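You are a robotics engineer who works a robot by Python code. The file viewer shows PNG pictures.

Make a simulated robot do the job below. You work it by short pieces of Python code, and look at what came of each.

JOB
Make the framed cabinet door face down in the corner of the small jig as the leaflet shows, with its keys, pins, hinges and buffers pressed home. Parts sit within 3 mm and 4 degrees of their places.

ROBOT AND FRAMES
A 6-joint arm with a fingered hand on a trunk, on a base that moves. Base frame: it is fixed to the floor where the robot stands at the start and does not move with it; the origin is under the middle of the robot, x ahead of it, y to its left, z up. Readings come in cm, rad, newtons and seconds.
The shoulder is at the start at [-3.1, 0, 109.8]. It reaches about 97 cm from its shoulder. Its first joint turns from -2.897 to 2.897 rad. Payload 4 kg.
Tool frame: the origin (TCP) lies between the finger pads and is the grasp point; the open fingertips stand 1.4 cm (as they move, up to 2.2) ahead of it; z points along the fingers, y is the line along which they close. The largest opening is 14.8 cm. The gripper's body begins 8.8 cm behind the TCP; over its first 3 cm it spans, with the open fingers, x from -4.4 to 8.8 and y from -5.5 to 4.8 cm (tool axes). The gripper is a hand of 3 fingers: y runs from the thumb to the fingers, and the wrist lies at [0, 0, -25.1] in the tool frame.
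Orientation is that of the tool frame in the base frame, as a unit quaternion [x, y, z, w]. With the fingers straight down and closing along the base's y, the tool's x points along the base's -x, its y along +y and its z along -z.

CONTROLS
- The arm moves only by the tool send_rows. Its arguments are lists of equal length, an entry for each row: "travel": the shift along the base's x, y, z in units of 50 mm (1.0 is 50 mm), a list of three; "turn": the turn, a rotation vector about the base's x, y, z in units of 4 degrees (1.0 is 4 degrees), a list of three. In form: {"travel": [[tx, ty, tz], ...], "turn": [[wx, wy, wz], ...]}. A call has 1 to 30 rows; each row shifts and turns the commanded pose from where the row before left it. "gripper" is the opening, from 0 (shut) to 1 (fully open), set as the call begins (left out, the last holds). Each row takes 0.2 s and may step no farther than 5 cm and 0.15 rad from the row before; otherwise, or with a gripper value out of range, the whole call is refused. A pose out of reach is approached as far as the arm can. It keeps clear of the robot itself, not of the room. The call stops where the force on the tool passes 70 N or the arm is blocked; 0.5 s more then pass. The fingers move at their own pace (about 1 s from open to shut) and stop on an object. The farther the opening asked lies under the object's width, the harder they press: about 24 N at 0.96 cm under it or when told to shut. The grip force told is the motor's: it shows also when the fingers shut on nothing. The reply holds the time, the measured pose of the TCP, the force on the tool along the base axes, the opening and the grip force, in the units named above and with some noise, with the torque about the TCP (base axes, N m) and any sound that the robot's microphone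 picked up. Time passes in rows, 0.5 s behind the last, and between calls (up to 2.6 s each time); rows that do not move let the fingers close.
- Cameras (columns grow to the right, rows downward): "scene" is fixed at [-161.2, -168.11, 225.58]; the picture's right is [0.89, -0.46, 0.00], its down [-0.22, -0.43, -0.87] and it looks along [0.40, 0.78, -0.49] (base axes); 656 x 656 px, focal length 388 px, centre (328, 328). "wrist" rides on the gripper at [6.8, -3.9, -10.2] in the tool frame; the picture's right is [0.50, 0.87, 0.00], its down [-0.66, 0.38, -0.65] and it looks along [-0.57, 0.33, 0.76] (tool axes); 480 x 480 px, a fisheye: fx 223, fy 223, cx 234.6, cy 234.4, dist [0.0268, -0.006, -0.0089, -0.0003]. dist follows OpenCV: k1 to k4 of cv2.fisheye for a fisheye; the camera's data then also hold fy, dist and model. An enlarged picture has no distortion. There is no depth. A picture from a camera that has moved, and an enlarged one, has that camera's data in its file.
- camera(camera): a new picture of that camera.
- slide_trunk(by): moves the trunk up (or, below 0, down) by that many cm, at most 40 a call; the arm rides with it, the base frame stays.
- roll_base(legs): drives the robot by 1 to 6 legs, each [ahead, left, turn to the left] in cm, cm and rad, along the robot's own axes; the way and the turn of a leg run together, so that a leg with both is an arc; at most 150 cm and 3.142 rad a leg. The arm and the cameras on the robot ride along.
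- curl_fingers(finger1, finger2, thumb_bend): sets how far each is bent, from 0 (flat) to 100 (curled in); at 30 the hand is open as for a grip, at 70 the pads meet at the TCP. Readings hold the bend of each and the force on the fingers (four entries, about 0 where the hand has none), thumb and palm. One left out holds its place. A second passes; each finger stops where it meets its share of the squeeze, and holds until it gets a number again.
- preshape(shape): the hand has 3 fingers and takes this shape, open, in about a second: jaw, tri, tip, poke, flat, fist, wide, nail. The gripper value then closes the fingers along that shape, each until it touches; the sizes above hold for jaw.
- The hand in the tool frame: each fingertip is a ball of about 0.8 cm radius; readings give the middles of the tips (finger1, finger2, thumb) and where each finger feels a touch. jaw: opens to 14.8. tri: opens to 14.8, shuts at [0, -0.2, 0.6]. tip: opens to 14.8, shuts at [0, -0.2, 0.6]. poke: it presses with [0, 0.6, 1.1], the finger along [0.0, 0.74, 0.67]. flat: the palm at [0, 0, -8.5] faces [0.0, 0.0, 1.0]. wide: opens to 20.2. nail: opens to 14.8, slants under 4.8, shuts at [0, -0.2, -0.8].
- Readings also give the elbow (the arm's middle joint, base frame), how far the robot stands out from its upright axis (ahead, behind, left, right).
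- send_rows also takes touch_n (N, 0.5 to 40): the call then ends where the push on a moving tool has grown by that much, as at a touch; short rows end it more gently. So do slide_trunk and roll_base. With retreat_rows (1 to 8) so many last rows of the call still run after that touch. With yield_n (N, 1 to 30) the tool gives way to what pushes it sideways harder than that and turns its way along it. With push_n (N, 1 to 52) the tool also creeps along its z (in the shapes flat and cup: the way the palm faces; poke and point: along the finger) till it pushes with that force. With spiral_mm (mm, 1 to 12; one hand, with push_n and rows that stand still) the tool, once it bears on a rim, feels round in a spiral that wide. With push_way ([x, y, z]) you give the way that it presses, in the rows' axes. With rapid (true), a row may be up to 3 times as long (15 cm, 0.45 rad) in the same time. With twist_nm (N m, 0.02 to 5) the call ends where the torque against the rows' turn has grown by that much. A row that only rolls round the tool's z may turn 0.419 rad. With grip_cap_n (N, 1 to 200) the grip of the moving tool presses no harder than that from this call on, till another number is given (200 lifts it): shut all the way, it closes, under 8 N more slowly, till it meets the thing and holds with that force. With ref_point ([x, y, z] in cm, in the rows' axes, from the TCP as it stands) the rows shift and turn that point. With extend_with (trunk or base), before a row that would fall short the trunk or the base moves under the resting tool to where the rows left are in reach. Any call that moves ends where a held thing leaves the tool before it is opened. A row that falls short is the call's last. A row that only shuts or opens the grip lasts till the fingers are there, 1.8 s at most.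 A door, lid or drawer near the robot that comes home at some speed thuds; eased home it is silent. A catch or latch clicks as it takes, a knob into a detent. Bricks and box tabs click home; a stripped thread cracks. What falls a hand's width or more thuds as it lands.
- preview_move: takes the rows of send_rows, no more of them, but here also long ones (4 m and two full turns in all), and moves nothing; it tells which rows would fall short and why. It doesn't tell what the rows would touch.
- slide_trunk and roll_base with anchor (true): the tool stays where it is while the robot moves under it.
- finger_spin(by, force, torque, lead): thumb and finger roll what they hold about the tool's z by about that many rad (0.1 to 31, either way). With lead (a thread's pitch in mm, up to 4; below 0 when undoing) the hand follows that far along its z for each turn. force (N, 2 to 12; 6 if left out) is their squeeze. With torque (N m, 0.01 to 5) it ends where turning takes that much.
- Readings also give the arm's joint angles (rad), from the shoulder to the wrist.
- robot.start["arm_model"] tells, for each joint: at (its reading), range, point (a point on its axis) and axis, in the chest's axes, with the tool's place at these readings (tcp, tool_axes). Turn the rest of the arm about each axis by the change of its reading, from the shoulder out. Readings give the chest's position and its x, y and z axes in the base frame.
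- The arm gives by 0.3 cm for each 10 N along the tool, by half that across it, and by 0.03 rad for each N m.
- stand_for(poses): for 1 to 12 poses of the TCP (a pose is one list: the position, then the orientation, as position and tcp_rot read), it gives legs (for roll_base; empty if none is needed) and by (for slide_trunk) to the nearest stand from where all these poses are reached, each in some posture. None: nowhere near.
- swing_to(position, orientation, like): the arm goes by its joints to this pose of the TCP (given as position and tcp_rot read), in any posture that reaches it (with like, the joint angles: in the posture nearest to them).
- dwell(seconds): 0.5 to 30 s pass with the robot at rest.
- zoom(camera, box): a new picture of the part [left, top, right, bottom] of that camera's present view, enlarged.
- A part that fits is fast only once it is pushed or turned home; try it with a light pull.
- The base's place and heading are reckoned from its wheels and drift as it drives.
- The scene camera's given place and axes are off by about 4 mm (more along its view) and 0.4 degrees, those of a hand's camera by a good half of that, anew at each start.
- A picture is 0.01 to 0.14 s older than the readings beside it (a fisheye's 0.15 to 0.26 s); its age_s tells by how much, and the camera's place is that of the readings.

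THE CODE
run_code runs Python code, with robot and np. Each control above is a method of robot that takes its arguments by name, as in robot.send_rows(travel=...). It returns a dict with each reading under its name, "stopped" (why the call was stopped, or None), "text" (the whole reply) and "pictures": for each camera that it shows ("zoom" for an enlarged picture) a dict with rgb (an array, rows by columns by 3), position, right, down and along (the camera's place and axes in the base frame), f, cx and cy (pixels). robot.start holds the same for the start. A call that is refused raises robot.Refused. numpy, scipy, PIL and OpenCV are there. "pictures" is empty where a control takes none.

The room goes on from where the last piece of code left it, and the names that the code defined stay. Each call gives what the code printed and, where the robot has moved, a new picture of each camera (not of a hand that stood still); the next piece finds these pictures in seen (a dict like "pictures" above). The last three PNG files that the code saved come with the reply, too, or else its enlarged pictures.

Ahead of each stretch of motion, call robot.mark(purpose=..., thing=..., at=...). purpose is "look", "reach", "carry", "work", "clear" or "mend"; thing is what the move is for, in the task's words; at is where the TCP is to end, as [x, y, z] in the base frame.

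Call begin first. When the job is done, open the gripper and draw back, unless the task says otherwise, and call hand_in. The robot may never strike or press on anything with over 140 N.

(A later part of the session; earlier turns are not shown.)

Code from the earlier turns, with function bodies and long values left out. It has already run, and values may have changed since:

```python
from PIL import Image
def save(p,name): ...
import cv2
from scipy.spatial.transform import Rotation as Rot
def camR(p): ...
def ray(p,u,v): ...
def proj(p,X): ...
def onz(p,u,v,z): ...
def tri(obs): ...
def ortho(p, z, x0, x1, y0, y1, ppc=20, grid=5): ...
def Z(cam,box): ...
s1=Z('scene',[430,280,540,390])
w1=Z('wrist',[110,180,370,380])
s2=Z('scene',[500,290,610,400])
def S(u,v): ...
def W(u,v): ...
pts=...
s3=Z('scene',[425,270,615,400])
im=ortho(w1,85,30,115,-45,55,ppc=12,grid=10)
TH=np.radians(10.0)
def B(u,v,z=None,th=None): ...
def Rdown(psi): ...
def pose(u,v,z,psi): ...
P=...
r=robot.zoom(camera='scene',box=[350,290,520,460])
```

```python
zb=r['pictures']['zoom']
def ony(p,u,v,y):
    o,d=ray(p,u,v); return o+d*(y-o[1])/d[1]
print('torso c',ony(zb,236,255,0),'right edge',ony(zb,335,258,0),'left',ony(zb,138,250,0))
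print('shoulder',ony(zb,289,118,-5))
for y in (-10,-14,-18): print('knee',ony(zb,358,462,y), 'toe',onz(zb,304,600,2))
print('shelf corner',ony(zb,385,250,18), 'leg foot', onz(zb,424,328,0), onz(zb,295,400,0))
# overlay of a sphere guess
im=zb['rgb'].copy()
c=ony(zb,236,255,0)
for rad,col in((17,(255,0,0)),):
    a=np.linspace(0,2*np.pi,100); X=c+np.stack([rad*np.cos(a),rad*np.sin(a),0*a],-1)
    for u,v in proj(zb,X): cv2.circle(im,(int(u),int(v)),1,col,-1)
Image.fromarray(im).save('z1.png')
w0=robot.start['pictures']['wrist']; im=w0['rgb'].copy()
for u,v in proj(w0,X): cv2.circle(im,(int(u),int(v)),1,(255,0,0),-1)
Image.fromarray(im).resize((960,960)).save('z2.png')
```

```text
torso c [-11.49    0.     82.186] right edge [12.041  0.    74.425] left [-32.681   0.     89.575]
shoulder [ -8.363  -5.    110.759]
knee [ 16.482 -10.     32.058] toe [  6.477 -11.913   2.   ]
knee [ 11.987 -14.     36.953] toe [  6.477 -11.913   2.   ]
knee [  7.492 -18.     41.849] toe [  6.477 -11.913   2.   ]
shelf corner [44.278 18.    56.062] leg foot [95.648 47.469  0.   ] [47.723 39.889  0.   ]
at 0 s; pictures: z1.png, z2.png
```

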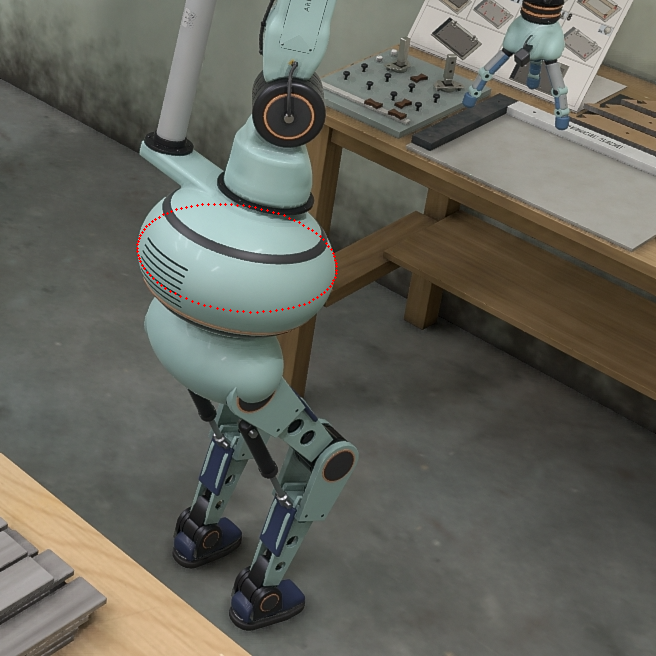

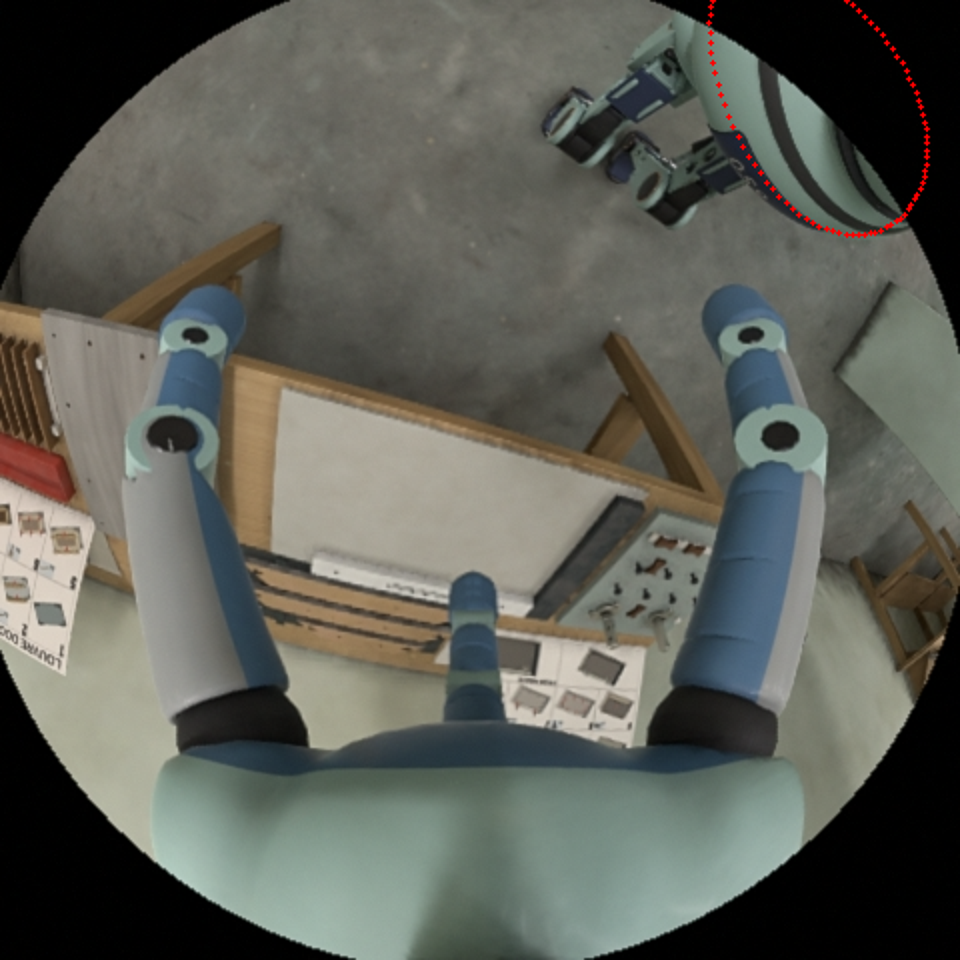

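```python
cur=robot.start
def rows_to(p0,R0,p1,R1):
    return list((np.array(p1)-p0)/5), list((R1*R0.inv()).as_rotvec()/np.radians(4))
p0=np.array(cur['position']);R0=Rot.from_quat(cur['tcp_rot'])
for x in (55,60,63,66,68,70):
    t,w=rows_to(p0,R0,[x,0,86],Rdown(0))
    print(x,robot.preview_move(travel=[t],turn=[w])['text'])
for x in (15,20,23,26,30):
    t,w=rows_to(p0,R0,[x,0,86],Rdown(0))
    print(x,robot.preview_move(travel=[t],turn=[w])['text'])
print(onz(w0,306,168,0),onz(w0,138,114,0))
```

```text
55 every row is in reach
fingertips at the last pose, as now bent (base frame): [[59.1, 7.1, 85.4], [59.1, -7.1, 85.4], [46.8, 0.0, 85.4]]
60 every row is in reach
fingertips at the last pose, as now bent (base frame): [[64.1, 7.1, 85.4], [64.1, -7.1, 85.4], [51.8, 0.0, 85.4]]
63 every row is in reach
fingertips at the last pose, as now bent (base frame): [[67.1, 7.1, 85.4], [67.1, -7.1, 85.4], [54.8, 0.0, 85.4]]
66 every row is in reach
fingertips at the last pose, as now bent (base frame): [[70.1, 7.1, 85.4], [70.1, -7.1, 85.4], [57.8, 0.0, 85.4]]
68 every row is in reach
fingertips at the last pose, as now bent (base frame): [[72.1, 7.1, 85.4], [72.1, -7.1, 85.4], [59.8, 0.0, 85.4]]
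70 would fall short: row 1 (row 1: the arm is stretched; short by 1.0 cm and 0.035 rad; the last pose is in reach with the trunk moved by 5.0 cm; with extend_with the robot looks for a place from which the rows are in reach)
fingertips at the last pose, as now bent (base frame): [[74.1, 7.1, 85.4], [74.1, -7.1, 85.4], [61.8, 0.0, 85.4]]
15 would fall short: row 1 (row 1: joint 3 at its end (1 is at the shoulder); short by 15.3 cm and 0.663 rad; the last pose is in reach with the trunk moved by -25.0 cm; with extend_with the robot looks for a place from which the rows are in reach)
fingertips at the last pose, as now bent (base frame): [[19.1, 7.1, 85.4], [19.1, -7.1, 85.4], [6.8, 0.0, 85.4]]
20 would fall short: row 1 (row 1: joint 3 at its end (1 is at the shoulder); short by 10.7 cm and 0.489 rad; the last pose is in reach with the trunk moved by -15.0 cm; with extend_with the robot looks for a place from which the rows are in reach)
fingertips at the last pose, as now bent (base frame): [[24.1, 7.1, 85.4], [24.1, -7.1, 85.4], [11.8, 0.0, 85.4]]
23 would fall short: row 1 (row 1: joint 3 at its end (1 is at the shoulder); short by 6.3 cm and 0.279 rad; the last pose is in reach with the trunk moved by -10.0 cm; with extend_with the robot looks for a place from which the rows are in reach)
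fingertips at the last pose, as now bent (base frame): [[27.1, 7.1, 85.4], [27.1, -7.1, 85.4], [14.8, 0.0, 85.4]]
26 every row is in reach
fingertips at the last pose, as now bent (base frame): [[30.1, 7.1, 85.4], [30.1, -7.1, 85.4], [17.8, 0.0, 85.4]]
30 every row is in reach
fingertips at the last pose, as now bent (base frame): [[34.1, 7.1, 85.4], [34.1, -7.1, 85.4], [21.8, 0.0, 85.4]]
[44.443 38.724  0.   ] [ 62.788 -62.719   0.   ]
at 0 s; pictures: scene, wrist
```

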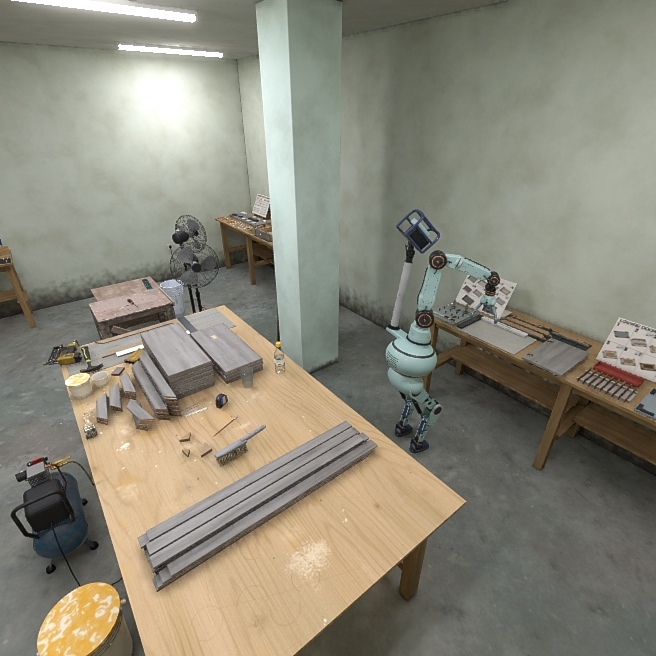

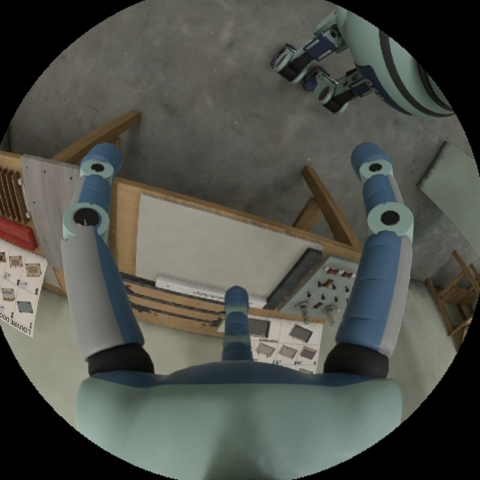

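```python
def show(r,keys=('stopped','position','tcp_rot','force','ft_torque','grip_width','gripper_force','bend','finger forces','joint angles')):
    print(' | '.join('%s: %s'%(k,r.get(k)) for k in keys))
robot.mark(purpose='reach',thing='frame strips',at=[68,-52,112.7])
cur=robot.roll_base(legs=[[33.9,-39.2,0.177]])
print(cur['text'])
```

```text
time_s: 4.3
position: [68.99, -51.81, 112.73]
tcp_rot: [-0.096, 0.995, -0.001, 0.0]
force: [0.9, 0.9, 0.1]
ft_torque: [-0.01, -0.04, -0.03]
grip_width: 14.76
gripper_force: 0.1
shape: jaw
bend: [30.0, 30.0, 30.0]
finger forces: [0.0, 0.0, 0.0, 0.0, 0.0, 0.0]
fingertips: [[7.11, 4.04, 0.62], [-7.05, 4.14, 0.56], [0.01, -8.19, 0.6]]
joint angles: [0.691, -0.129, 0.0, 1.963, 0.106, 1.19, -2.295]
elbow: [39.83, -35.08, 147.05]
trunk travel left (down, up): [-25.0, 6.7]
robot x, y, heading: [37.95, -35.98, 0.191]
stands out: [35.6, 29.3, 35.5, 30.3]
chest position: [32.27, -37.32, 110.18]
chest axes: [[0.9699, 0.1885, -0.1542], [-0.1907, 0.9816, 0.0001], [0.1514, 0.0293, 0.988]]
at 4 s; pictures: scene, wrist
```

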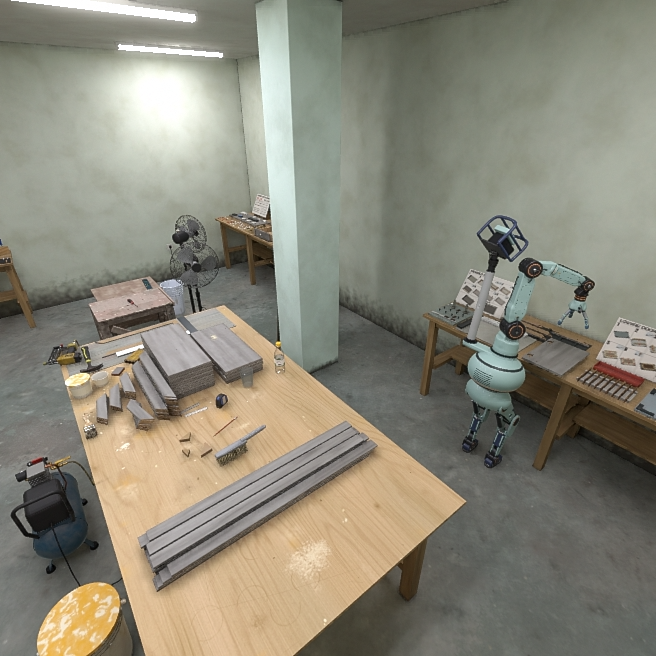

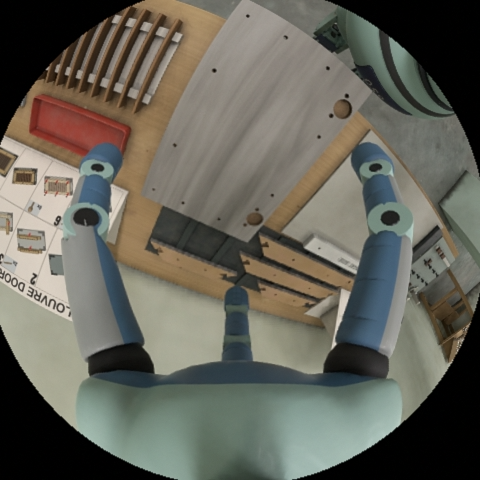

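```python
a=Z('scene',[460,263,520,323]); Image.fromarray(a['rgb']).resize((1312,1312),Image.LANCZOS).save('z1.png')
V0=dict(pose=(cur['position'],cur['tcp_rot']))
def grab(boxes=None,n=4):
    # tiles of zooms
    return [Z('wrist',b) for b in boxes]
V0['z']=grab([[135,180,255,300],[220,210,340,330],[130,0,380,250]])
V0['full']=seen['wrist']
Image.fromarray(np.hstack([V0['z'][0]['rgb'],V0['z'][1]['rgb']])).resize((1920,960),Image.LANCZOS).save('z2.png')
Image.fromarray(ortho(V0['z'][2],85.5,40,105,-75,-15,ppc=18)).save('z3.png')
```

```text
at 4 s; pictures: z1.png, z2.png, z3.png
```

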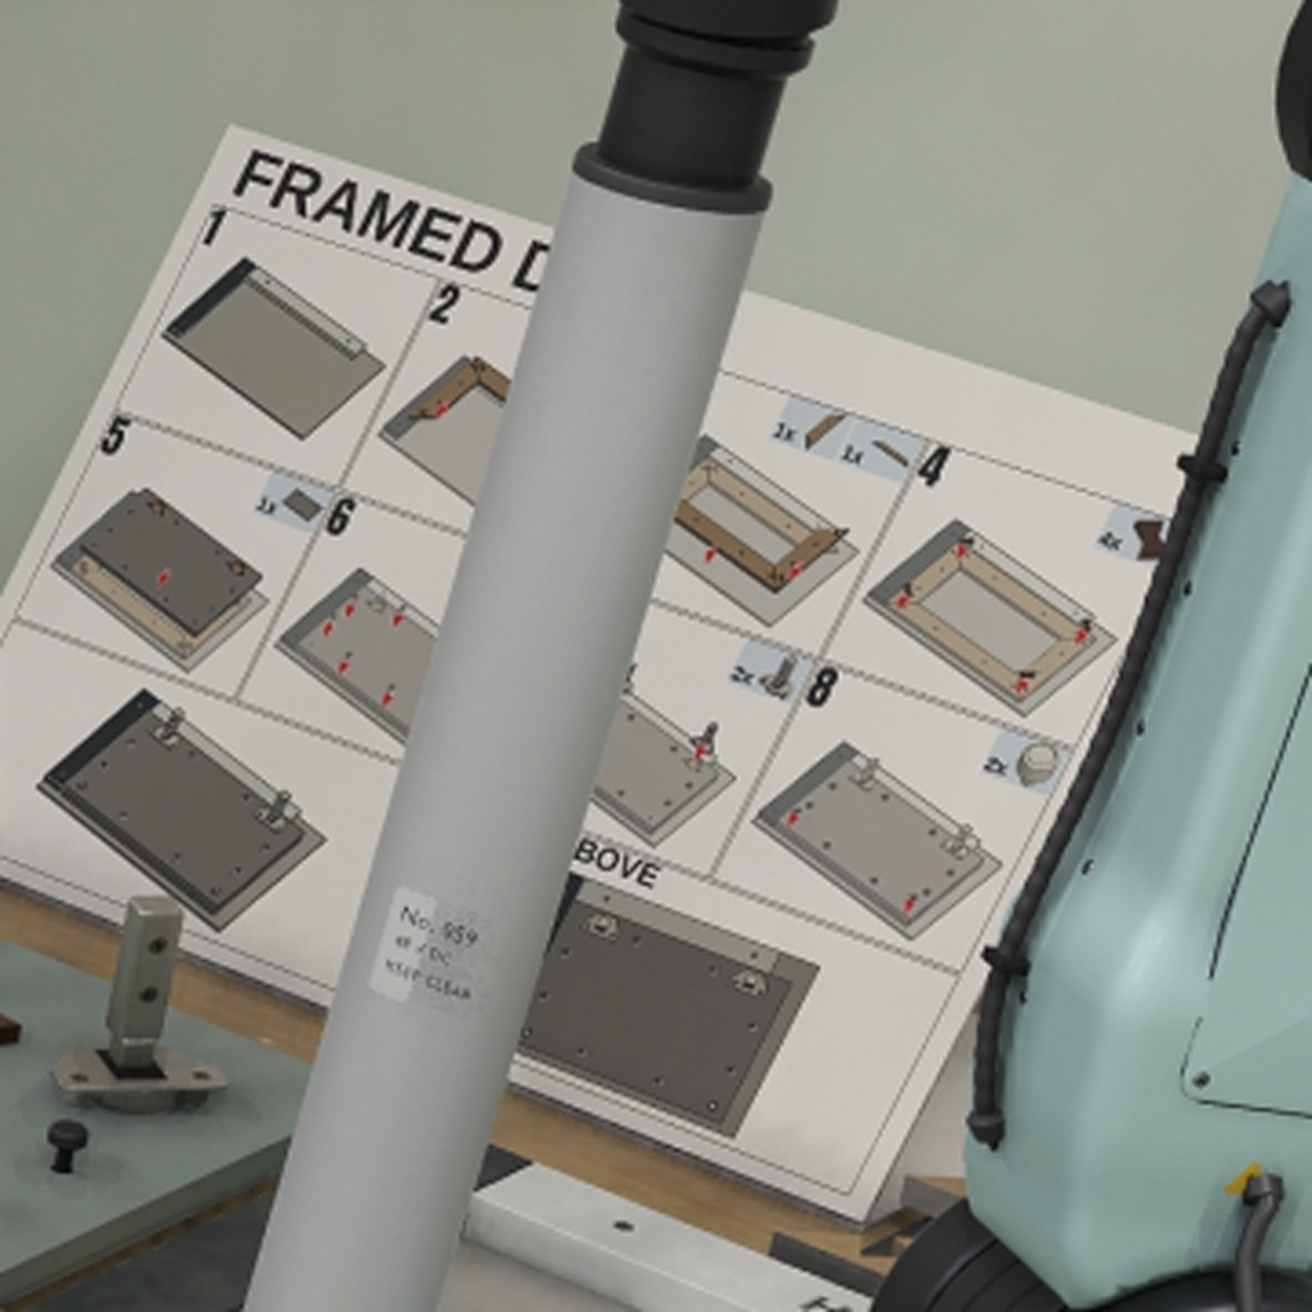

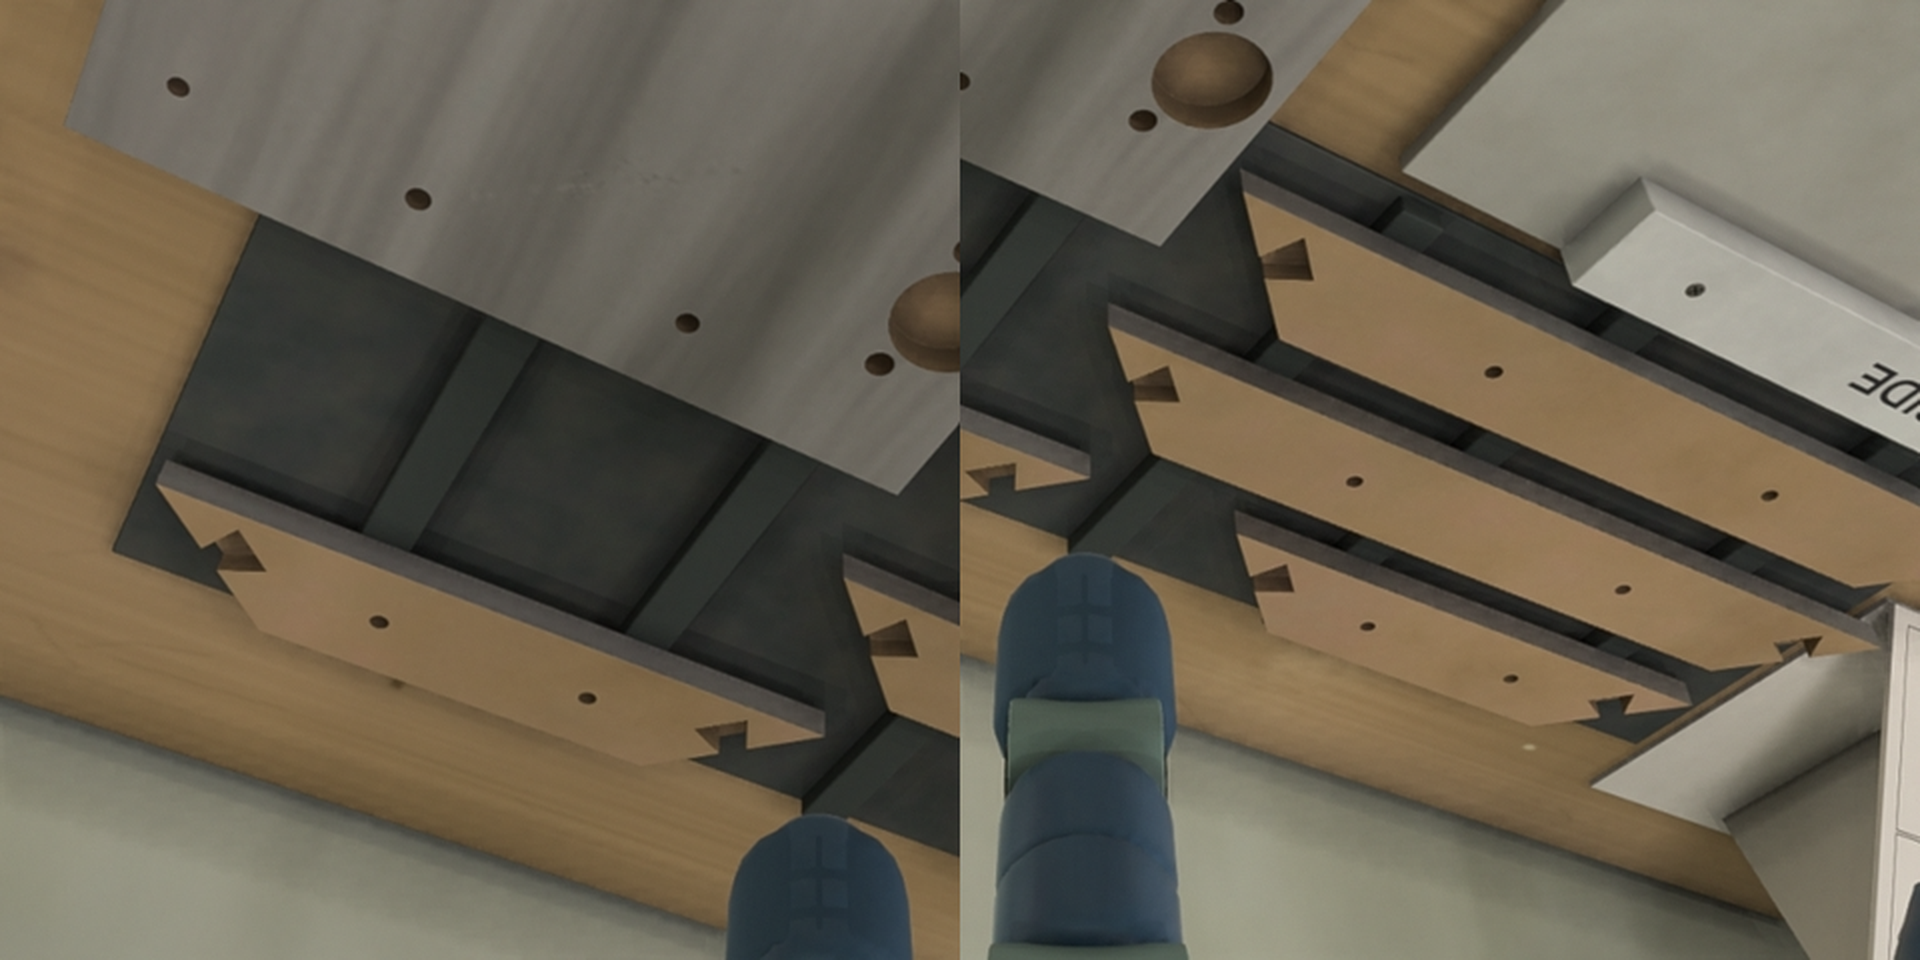

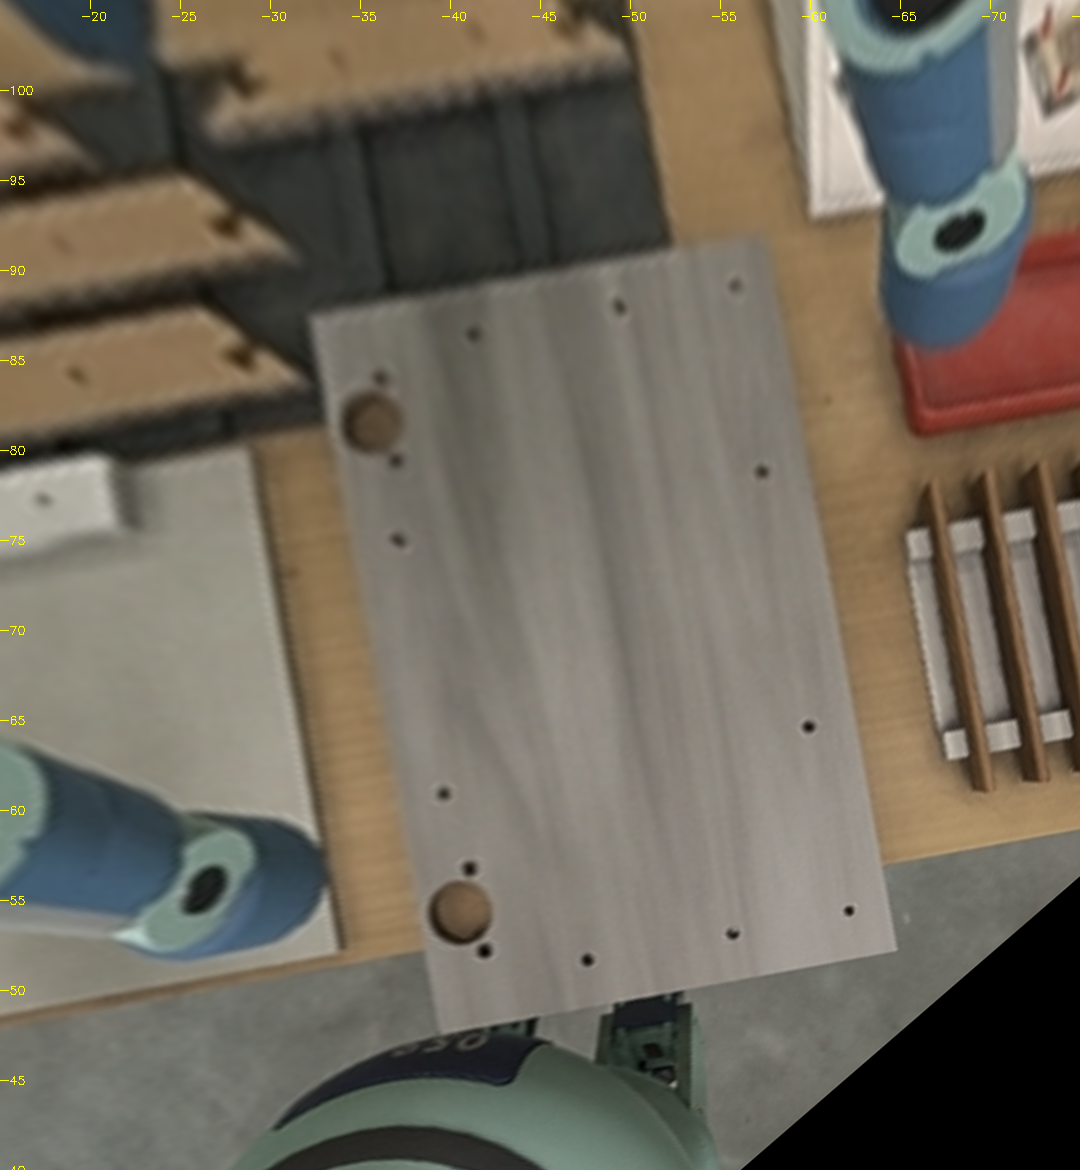

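```python
s2b=Z('scene',[500,290,610,400])
d=np.abs(s2b['rgb'].astype(int)-s2['rgb'].astype(int)).sum(2)
Image.fromarray(np.hstack([s2b['rgb'],np.repeat(np.clip(d*2,0,255).astype(np.uint8)[...,None],3,2)])).save('z1.png')
a=Z('wrist',[300,20,420,140]); Image.fromarray(a['rgb']).resize((960,960),Image.LANCZOS).save('z2.png')
a=Z('scene',[490,335,570,415]); Image.fromarray(a['rgb']).resize((960,960),Image.LANCZOS).save('z3.png')
```

```text
at 4 s; pictures: z1.png, z2.png, z3.png
```

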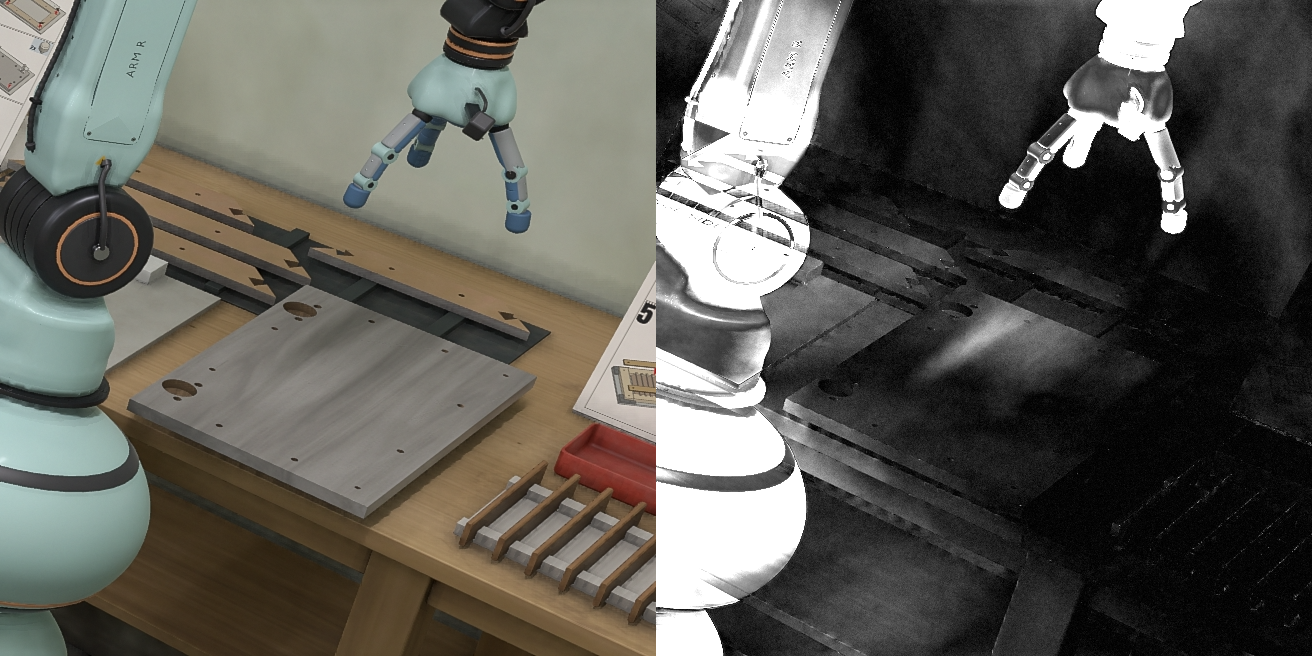

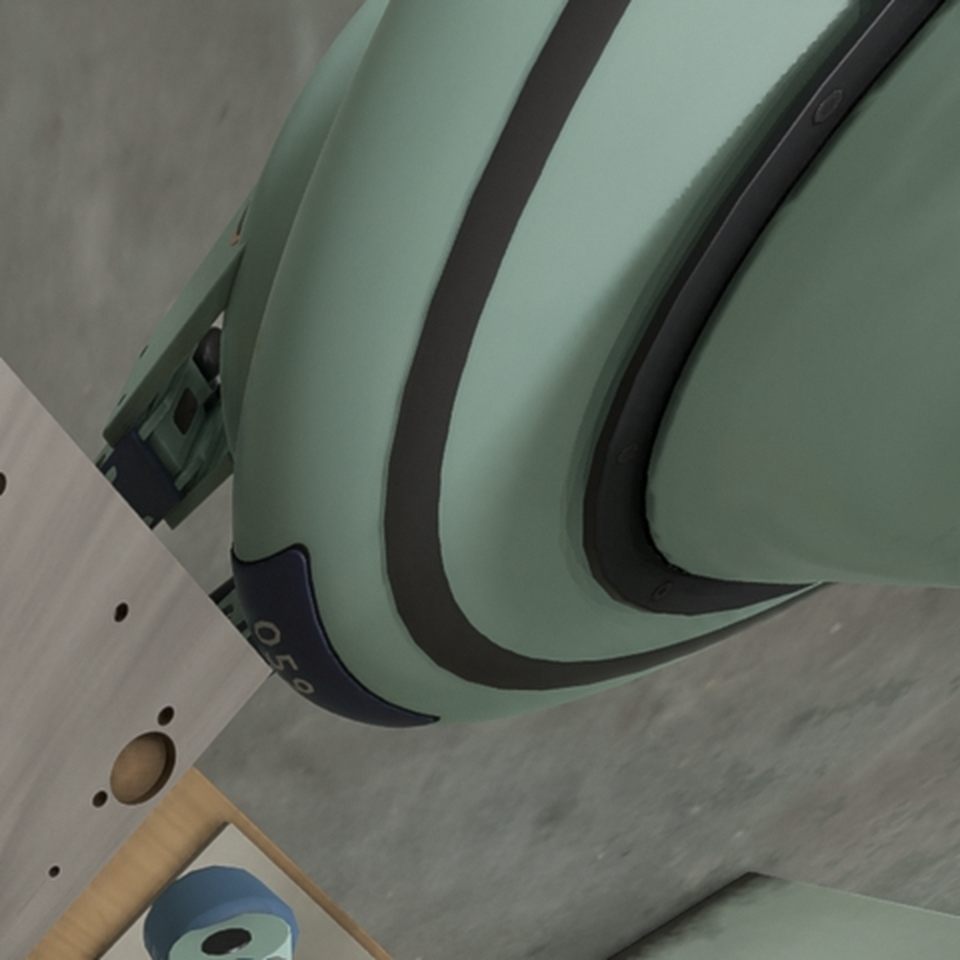

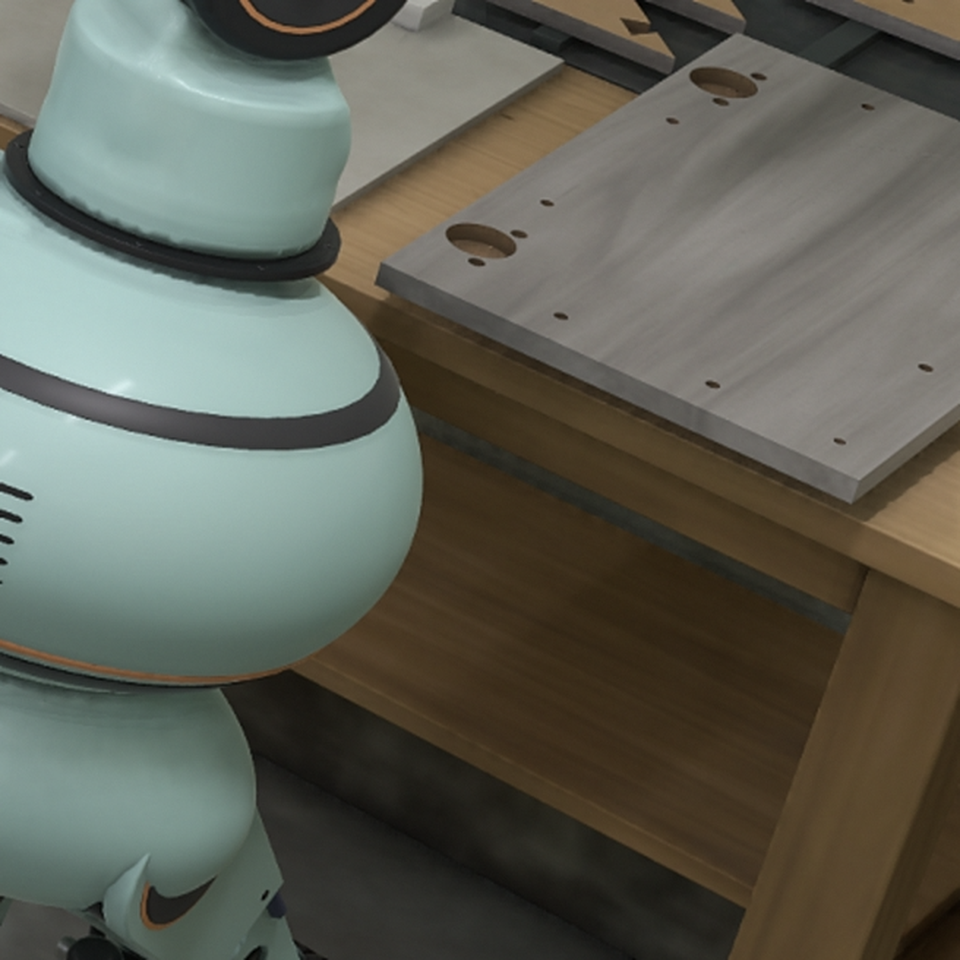

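```python
from scipy import ndimage as ndi
from scipy.optimize import least_squares
CAL=dict(dp=np.zeros(3),dr=np.zeros(3))   # mount correction in camera axes
def fix(p):
    if 'raw' in p: p=p['raw']
    q=dict(p); R=camR(p); q['raw']=p
    q['position']=np.array(p['position'])+R@CAL['dp']; R2=R@Rot.from_rotvec(CAL['dr']).as_matrix()
    q['right'],q['down'],q['along']=R2.T; return q
def full(): return robot.camera(camera='wrist')['pictures']['wrist']
def zoom_at(fl,X,half=40):
    u,v=proj(fix(fl),np.array(X,float))
    if not(5<u<475 and 5<v<475) or np.hypot(u-234.6,v-234.4)>262: return None
    u=np.clip(u,half,480-half); v=np.clip(v,half,480-half)
    return Z('wrist',[u-half,v-half,u+half,v+half])
def patch(p,X,h=1.5,ppc=60):
    return ortho(p,X[2],X[0]-h,X[0]+h,X[1]-h,X[1]+h,ppc=ppc,grid=0)
def pxy(X,h,ppc,r,c): return np.array([X[0]+h-(r+.5)/ppc,X[1]+h-(c+.5)/ppc,X[2]])
def findhole(p,X,dia=0.6,h=1.5,ppc=60):
    im=patch(p,X,h,ppc); g=ndi.gaussian_filter(im.astype(float).sum(2),1.0)
    s=dia*ppc/2; dog=ndi.gaussian_filter(g,s*1.3)-ndi.gaussian_filter(g,s*0.6)
    m=int(s*1.3); dog[:m]=dog[-m:]=-1e9; dog[:,:m]=dog[:,-m:]=-1e9
    r,c=np.unravel_index(np.argmax(dog),dog.shape)
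    a=np.linspace(0,2*np.pi,48,endpoint=False); ok=False
    for it in range(3):
        rr=np.arange(s*0.5,s*1.6,0.25)
        prof=ndi.map_coordinates(g,[r+np.outer(np.sin(a),rr),c+np.outer(np.cos(a),rr)],order=1,mode='nearest')
        d=ndi.gaussian_filter1d(np.gradient(prof,axis=1),2,axis=1); e=rr[np.argmax(d,1)]
        A=np.stack([np.ones_like(a),np.sin(a),np.cos(a)],1); w=np.ones_like(a)
        for k in range(5):
            co=np.linalg.lstsq(A*w[:,None],e*w,rcond=None)[0]; res=e-A@co; w=1/np.sqrt(1+(res/0.8)**2)**2
        r+=co[1];c+=co[2]
    cv2.circle(im,(int(round(c*16)),int(round(r*16))),int(co[0]*16),(0,255,0),1,cv2.LINE_AA,4)
    return pxy(X,h,ppc,r,c),2*co[0]/ppc,float(np.median(np.abs(res))/ppc),im
OBS=[]; LM={}; VIEWS={}
def sheet(ims,name,cols=8):
    if not ims: return
    h,w=ims[0].shape[:2]; ims=ims+[np.zeros_like(ims[0])]*(-len(ims)%cols if len(ims)>cols else 0)
    cols=min(cols,len(ims))
    Image.fromarray(np.vstack([np.hstack(ims[i:i+cols]) for i in range(0,len(ims),cols)])).save(name)
DIA={}
def observe(view,names,h=1.2,png='obs.png',quiet=False):
    fl=full(); ims=[]; VIEWS.setdefault(view,[]).append(fl)
    for n in names:
        z=zoom_at(fl,LM[n])
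        if z is None: continue
        p=fix(z); X,d,res,im=findhole(p,LM[n],DIA.get(n,0.6),h)
        good=res<0.02 and abs(d/DIA.get(n,0.6)-1)<0.25
        cv2.putText(im,n+('' if good else ' X'),(3,14),0,0.5,(255,255,0) if good else (255,0,0),1); ims.append(im)
        if not quiet: print(n,X,'d %.3f res %.3f'%(d,res),'' if good else 'BAD')
        if good:
            dc=(X-p['position'])@camR(p); dc/=np.linalg.norm(dc)
            OBS[:]=[o for o in OBS if not(o['view']==view and o['n']==n)]
            OBS.append(dict(view=view,n=n,d=dc,pos=np.array(z['position']),R=camR(z),X=X))
    sheet(ims,png); return fl
z0,z1,z2=V0['z']
def PP(p,u,v,z,s=2): return onz(p,(u+.5)/s-.5,(v+.5)/s-.5,z)
LM.update(s4a=PP(z0,587,698,85.3),s4b=PP(z0,379,622,85.3),s1a=PP(z1,809,495,85.3),s1b=PP(z1,533,372,85.3),s2a=PP(z1,662,590,85.3),s2b=PP(z1,394,481,85.3),s3a=PP(z1,550,678,85.3),s3b=PP(z1,407,626,85.3),fR=PP(z1,735,290,85.3))
def relift(X,z,p=V0['full']):
    o=np.array(p['position']); X=np.array(X,float); return o+(X-o)*(z-o[2])/(X[2]-o[2])
for n,(r_,c_) in dict(p1=(333,474),p2=(306,619),b1=(286,736),p3=(471,762),p4=(726,809),b2=(910,849),p5=(934,733),p6=(960,587),p7=(793,443),p8=(539,398)).items():
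    LM[n]=relift([105-r_/18,-15-c_/18,85.5],86.8)
DIA.update(b1=0.5,b2=0.5)
observe('V0',list(LM))
for i in range(4):
    f=full(); print(f['position'],f['right'],f['along'])
```

```text
s4a [102.027 -33.456  85.3  ] d 0.633 res 0.004 
s4b [103.444 -41.115  85.3  ] d 0.638 res 0.003 
s1a [81.818 -5.444 85.3  ] d 0.631 res 0.005 
s1b [ 84.287 -18.884  85.3  ] d 0.631 res 0.003 
s2a [89.177 -4.642 85.3  ] d 0.620 res 0.003 
s2b [ 91.665 -18.024  85.3  ] d 0.633 res 0.004 
s3a [96.366 -2.841 85.3  ] d 0.614 res 0.006 
s3b [ 97.791 -10.447  85.3  ] d 0.631 res 0.005 
fR [ 77.254 -16.964  85.3  ] d 0.651 res 0.004 
p1 [ 85.678 -41.73   86.8  ] d 0.670 res 0.002 
p2 [ 87.118 -49.523  86.8  ] d 0.675 res 0.004 
b1 [ 88.215 -55.767  86.8  ] d 0.544 res 0.003 
p3 [ 78.218 -57.264  86.8  ] d 0.678 res 0.002 
p4 [ 64.576 -59.774  86.8  ] d 0.674 res 0.000 
b2 [ 54.677 -61.946  86.8  ] d 0.543 res 0.001 
p5 [ 53.501 -55.734  86.8  ] d 0.680 res 0.005 
p6 [ 52.047 -47.901  86.8  ] d 0.673 res 0.002 
p7 [ 60.965 -40.15   86.8  ] d 0.677 res 0.001 
p8 [ 74.609 -37.671  86.8  ] d 0.676 res 0.004 
Traceback (most recent call last):
  File "code13", line 64, in <module>
    observe('V0',list(LM))
    ~~~~~~~^^^^^^^^^^^^^^^
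  File "code13", line 55, in observe
    sheet(ims,png); return fl
    ~~~~~^^^^^^^^^
  File "code13", line 40, in sheet
    Image.fromarray(np.vstack([np.hstack(ims[i:i+cols]) for i in range(0,len(ims),cols)])).save(name)
                    ~~~~~~~~~^^^^^^^^^^^^^^^^^^^^^^^^^^^^^^^^^^^^^^^^^^^^^^^^^^^^^^^^^^^^
ValueError: all the input array dimensions except for the concatenation axis must match exactly, but along dimension 1, the array at index 0 has size 1149 and the array at index 1 has size 1151
at 4 s; pictures: 060_zoom.png, 061_zoom.png, 062_zoom.png
```

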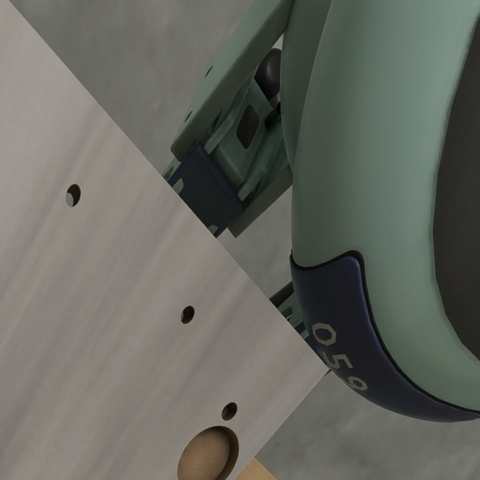

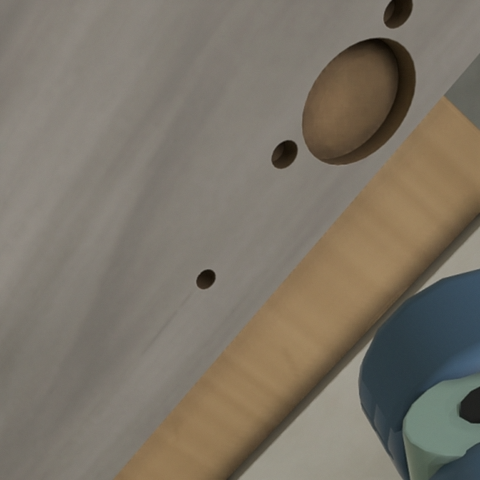

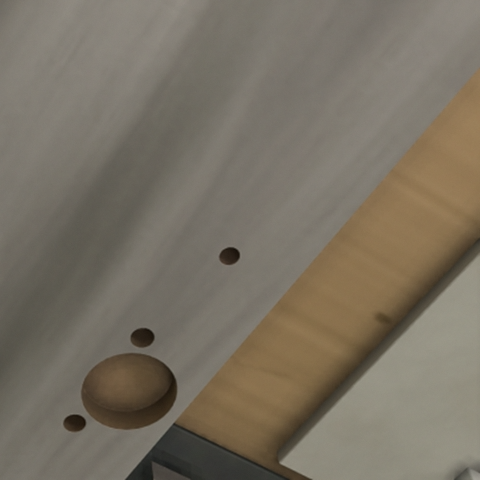

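```python
def ortho(p,z,x0,x1,y0,y1,ppc=20,grid=5):
    xs=x1-(np.arange(int(round((x1-x0)*ppc)))+.5)/ppc; ys=y1-(np.arange(int(round((y1-y0)*ppc)))+.5)/ppc
    X,Y=np.meshgrid(xs,ys,indexing='ij'); P=np.stack([X,Y,np.full_like(X,z)],-1); uv=proj(p,P).astype(np.float32)
    im=np.ascontiguousarray(cv2.remap(p['rgb'],uv[...,0],uv[...,1],cv2.INTER_CUBIC))
    if grid:
        for x in np.arange(np.ceil(x0/grid)*grid,x1,grid):
            r=int((x1-x)*ppc); cv2.line(im,(0,r),(8,r),(255,255,0),1); cv2.putText(im,'%g'%x,(9,r+4),0,0.4,(255,255,0),1)
        for y in np.arange(np.ceil(y0/grid)*grid,y1,grid):
            c=int((y1-y)*ppc); cv2.line(im,(c,0),(c,8),(255,255,0),1); cv2.putText(im,'%g'%y,(c-10,20),0,0.4,(255,255,0),1)
    return im
for o in OBS: LM[o['n']]=o['X']
for i in range(3):
    f=full(); print(f['position'],f['right'],f['along'])
TH=np.radians(10.45)
def UV(X): return np.array([X[0]*np.cos(TH)+X[1]*np.sin(TH),-X[0]*np.sin(TH)+X[1]*np.cos(TH)]+list(X[2:]))
def RD(psi): return Rdown(psi+np.degrees(TH))
def now(): return np.array(cur['position'],float),Rot.from_quat(cur['tcp_rot'])
def psi_now():
    y=now()[1].as_matrix()[:,1]; return (np.degrees(np.arctan2(y[1],y[0])-TH)+180)%360-180
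from scipy.interpolate import PchipInterpolator
def plan(wps,step=3.5,rstep=0.13,start=None,minrows=2,smooth=True):
    # wps: list of (pos,Rot); flowing path through them, eased at both ends
    p0,R0=start or now(); Ps=[p0]+[np.array(w[0],float) for w in wps]; Rs=[R0]+[w[1] for w in wps]
    dr=[(Rs[i+1]*Rs[i].inv()).as_rotvec() for i in range(len(wps))]
    L=[max(np.linalg.norm(Ps[i+1]-Ps[i])/step,np.linalg.norm(dr[i])/rstep,1e-3) for i in range(len(wps))]
    s=np.r_[0,np.cumsum(L)]; f=PchipInterpolator(s,np.array(Ps)) if (len(wps)>1 and smooth) else (lambda t:np.array([np.interp(t,s,np.array(Ps)[:,k]) for k in range(3)]))
    n=max(minrows,int(np.ceil(s[-1]+(1.5 if s[-1]>2 else 0))))
    while True:
        w=np.ones(n)
        if n>=4: w[0]=0.5;w[-1]=0.35;w[-2]=0.75
        t=np.r_[0,np.cumsum(w)]/w.sum()*s[-1]
        pp=[np.array(f(x)) for x in t]; RR=[]
        for x in t:
            i=min(np.searchsorted(s,x,side='right')-1,len(wps)-1); RR.append(Rot.from_rotvec(dr[i]*(x-s[i])/L[i])*Rs[i])
        T=np.diff(pp,axis=0); Wv=np.array([(RR[i+1]*RR[i].inv()).as_rotvec() for i in range(n)])
        if np.linalg.norm(T,axis=1).max()<4.9 and np.linalg.norm(Wv,axis=1).max()<0.148: break
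        n+=1
    return (T/5).tolist(),(Wv/np.radians(4)).tolist()
def go(wps,step=3.5,rstep=0.13,check=True,minrows=2,start=None,smooth=True,hold=0,**kw):
    global cur
    T,Wv=plan(wps,step,rstep,start,minrows,smooth)
    T+=[[0,0,0]]*hold; Wv+=[[0,0,0]]*hold
    if check and len(T)<=30:
        tx=robot.preview_move(travel=T,turn=Wv)['text']
        if not tx.startswith('every row'): print('NOT MOVED:',tx); return None
    for i in range(0,len(T),30):
        cur=robot.send_rows(travel=T[i:i+30],turn=Wv[i:i+30],**kw)
        if cur['stopped']: break
    st(); return cur
def st():
    p,R=now(); z=R.as_matrix()[:,2]
    print('t',cur['time_s'],'uvz',UV(p),'psi %.2f'%psi_now(),'tz',UV(z),'F',UV(np.array(cur['force'])),'T',UV(np.array(cur['ft_torque'])),'w',cur['grip_width'],'g',cur['gripper_force'],'stop:',cur['stopped'], [l for l in cur['text'].split('\n') if 'sound' in l or 'heard' in l])
for n in LM: print(n,UV(LM[n]))
robot.mark(purpose='reach',thing='short frame strip',at=B(93.5,-23,86).tolist())
go([(B(73,-45,106),RD(50))],gripper=0.58)
print(cur['text'])
```

```text
[ 62.98 -57.06 122.89] [-0.655  0.755 -0.002] [ 0.495  0.427 -0.756]
[ 62.98 -57.06 122.89] [-0.655  0.755 -0.002] [ 0.495  0.427 -0.756]
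[ 62.98 -57.06 122.89] [-0.655  0.755 -0.002] [ 0.495  0.427 -0.756]
s4a [ 94.267 -51.407  85.3  ]
s4b [ 94.271 -59.195  85.3  ]
s1a [ 79.473 -20.194  85.3  ]
s1b [ 79.464 -33.858  85.3  ]
s2a [ 86.856 -20.74   85.3  ]
s2b [ 86.876 -34.351  85.3  ]
s3a [ 94.252 -20.272  85.3  ]
s3b [ 94.274 -28.011  85.3  ]
fR [ 72.896 -30.695  85.3  ]
p1 [ 76.688 -56.578  86.8  ]
p2 [ 76.69  -64.502  86.8  ]
b1 [ 76.637 -70.842  86.8  ]
p3 [ 66.534 -70.501  86.8  ]
p4 [ 52.663 -70.495  86.8  ]
b2 [ 42.535 -70.835  86.8  ]
p5 [ 42.504 -64.514  86.8  ]
p6 [ 42.496 -56.547  86.8  ]
p7 [ 52.671 -50.542  86.8  ]
p8 [ 66.539 -50.578  86.8  ]
t 6.5 uvz [ 73.162 -44.884 106.05 ] psi 49.78 tz [-0.004 -0.003 -1.   ] F [-0.903  0.065 -0.7  ] T [-0.01   0.002 -0.03 ] w 8.6 g 0.1 stop: None []
time_s: 6.5
position: [80.09, -30.87, 106.05]
tcp_rot: [0.257, 0.967, -0.002, -0.001]
force: [-0.9, -0.1, -0.7]
ft_torque: [-0.01, 0.0, -0.03]
grip_width: 8.6
gripper_force: 0.1
shape: jaw
bend: [47.0, 47.0, 46.0]
finger forces: [0.0, 0.0, 0.0, 0.0, 0.0, 0.1]
fingertips: [[4.45, 2.52, 0.63], [-4.46, 2.51, 0.65], [0.03, -5.1, 0.59]]
joint angles: [0.066, 0.108, 0.0, 1.829, 0.009, 1.054, -0.934]
elbow: [48.44, -34.44, 145.21]
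joints allow a turn about the tool's z of: [3.84, -1.92]
trunk travel left (down, up): [-25.0, 6.7]
robot x, y, heading: [37.97, -35.98, 0.191]
stands out: [49.9, 29.3, 35.6, 26.0]
chest position: [32.28, -37.3, 110.18]
chest axes: [[0.9699, 0.1884, -0.1543], [-0.1907, 0.9816, -0.0001], [0.1514, 0.0295, 0.988]]
at 6 s; pictures: scene, wrist
```

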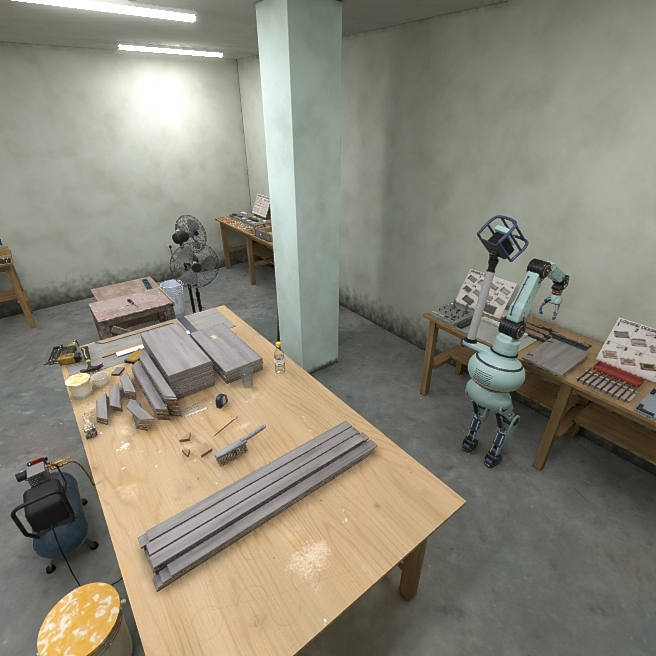

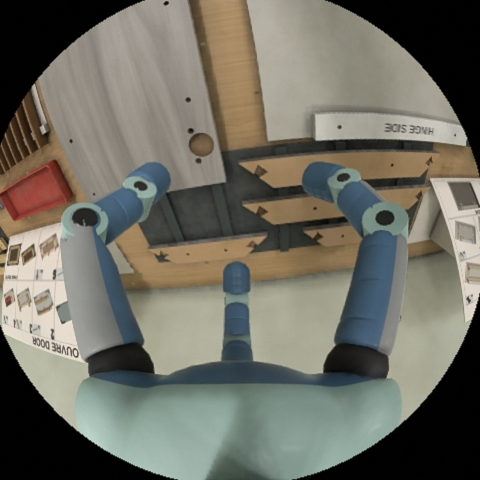

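```python
LM['fL']=B(72.9,-4.3,85.3)
fl=observe('V1',list(LM),h=1.5)
a=Z('scene',[530,275,580,325]); save(a,'z1.png')
print(repr(fl['right'][0]),repr(fl['position'][0]))
```

```text
s4a [102.861 -32.332  85.3  ] d 0.639 res 0.002 
s4b [104.151 -39.997  85.3  ] d 0.640 res 0.001 
s1a [82.925 -4.317 85.3  ] d 0.571 res 0.114 BAD
s1b [ 85.415 -19.636  85.3  ] d 0.552 res 0.053 BAD
s2a [88.043 -5.718 85.3  ] d 0.569 res 0.055 BAD
s2b [ 92.71  -16.756  85.3  ] d 0.641 res 0.003 
s3a [95.228 -2.15  85.3  ] d 0.555 res 0.049 BAD
s3b [98.972 -9.215 85.3  ] d 0.637 res 0.005 
fR [ 78.226 -15.725  85.3  ] d 0.666 res 0.004 
p1 [ 85.025 -40.878  86.8  ] d 0.594 res 0.058 BAD
p2 [ 87.518 -48.65   86.8  ] d 0.477 res 0.039 BAD
b1 [ 88.628 -54.831  86.8  ] d 0.530 res 0.002 
p3 [ 78.624 -56.185  86.8  ] d 0.663 res 0.003 
p4 [ 65.04  -58.484  86.8  ] d 0.669 res 0.004 
p8 [ 75.263 -36.668  86.8  ] d 0.675 res 0.001 
fL [71.532  7.853 85.3  ] d 0.658 res 0.050 BAD
np.float64(-0.008) np.float64(72.16)
at 6 s; pictures: obs.png, z1.png
```

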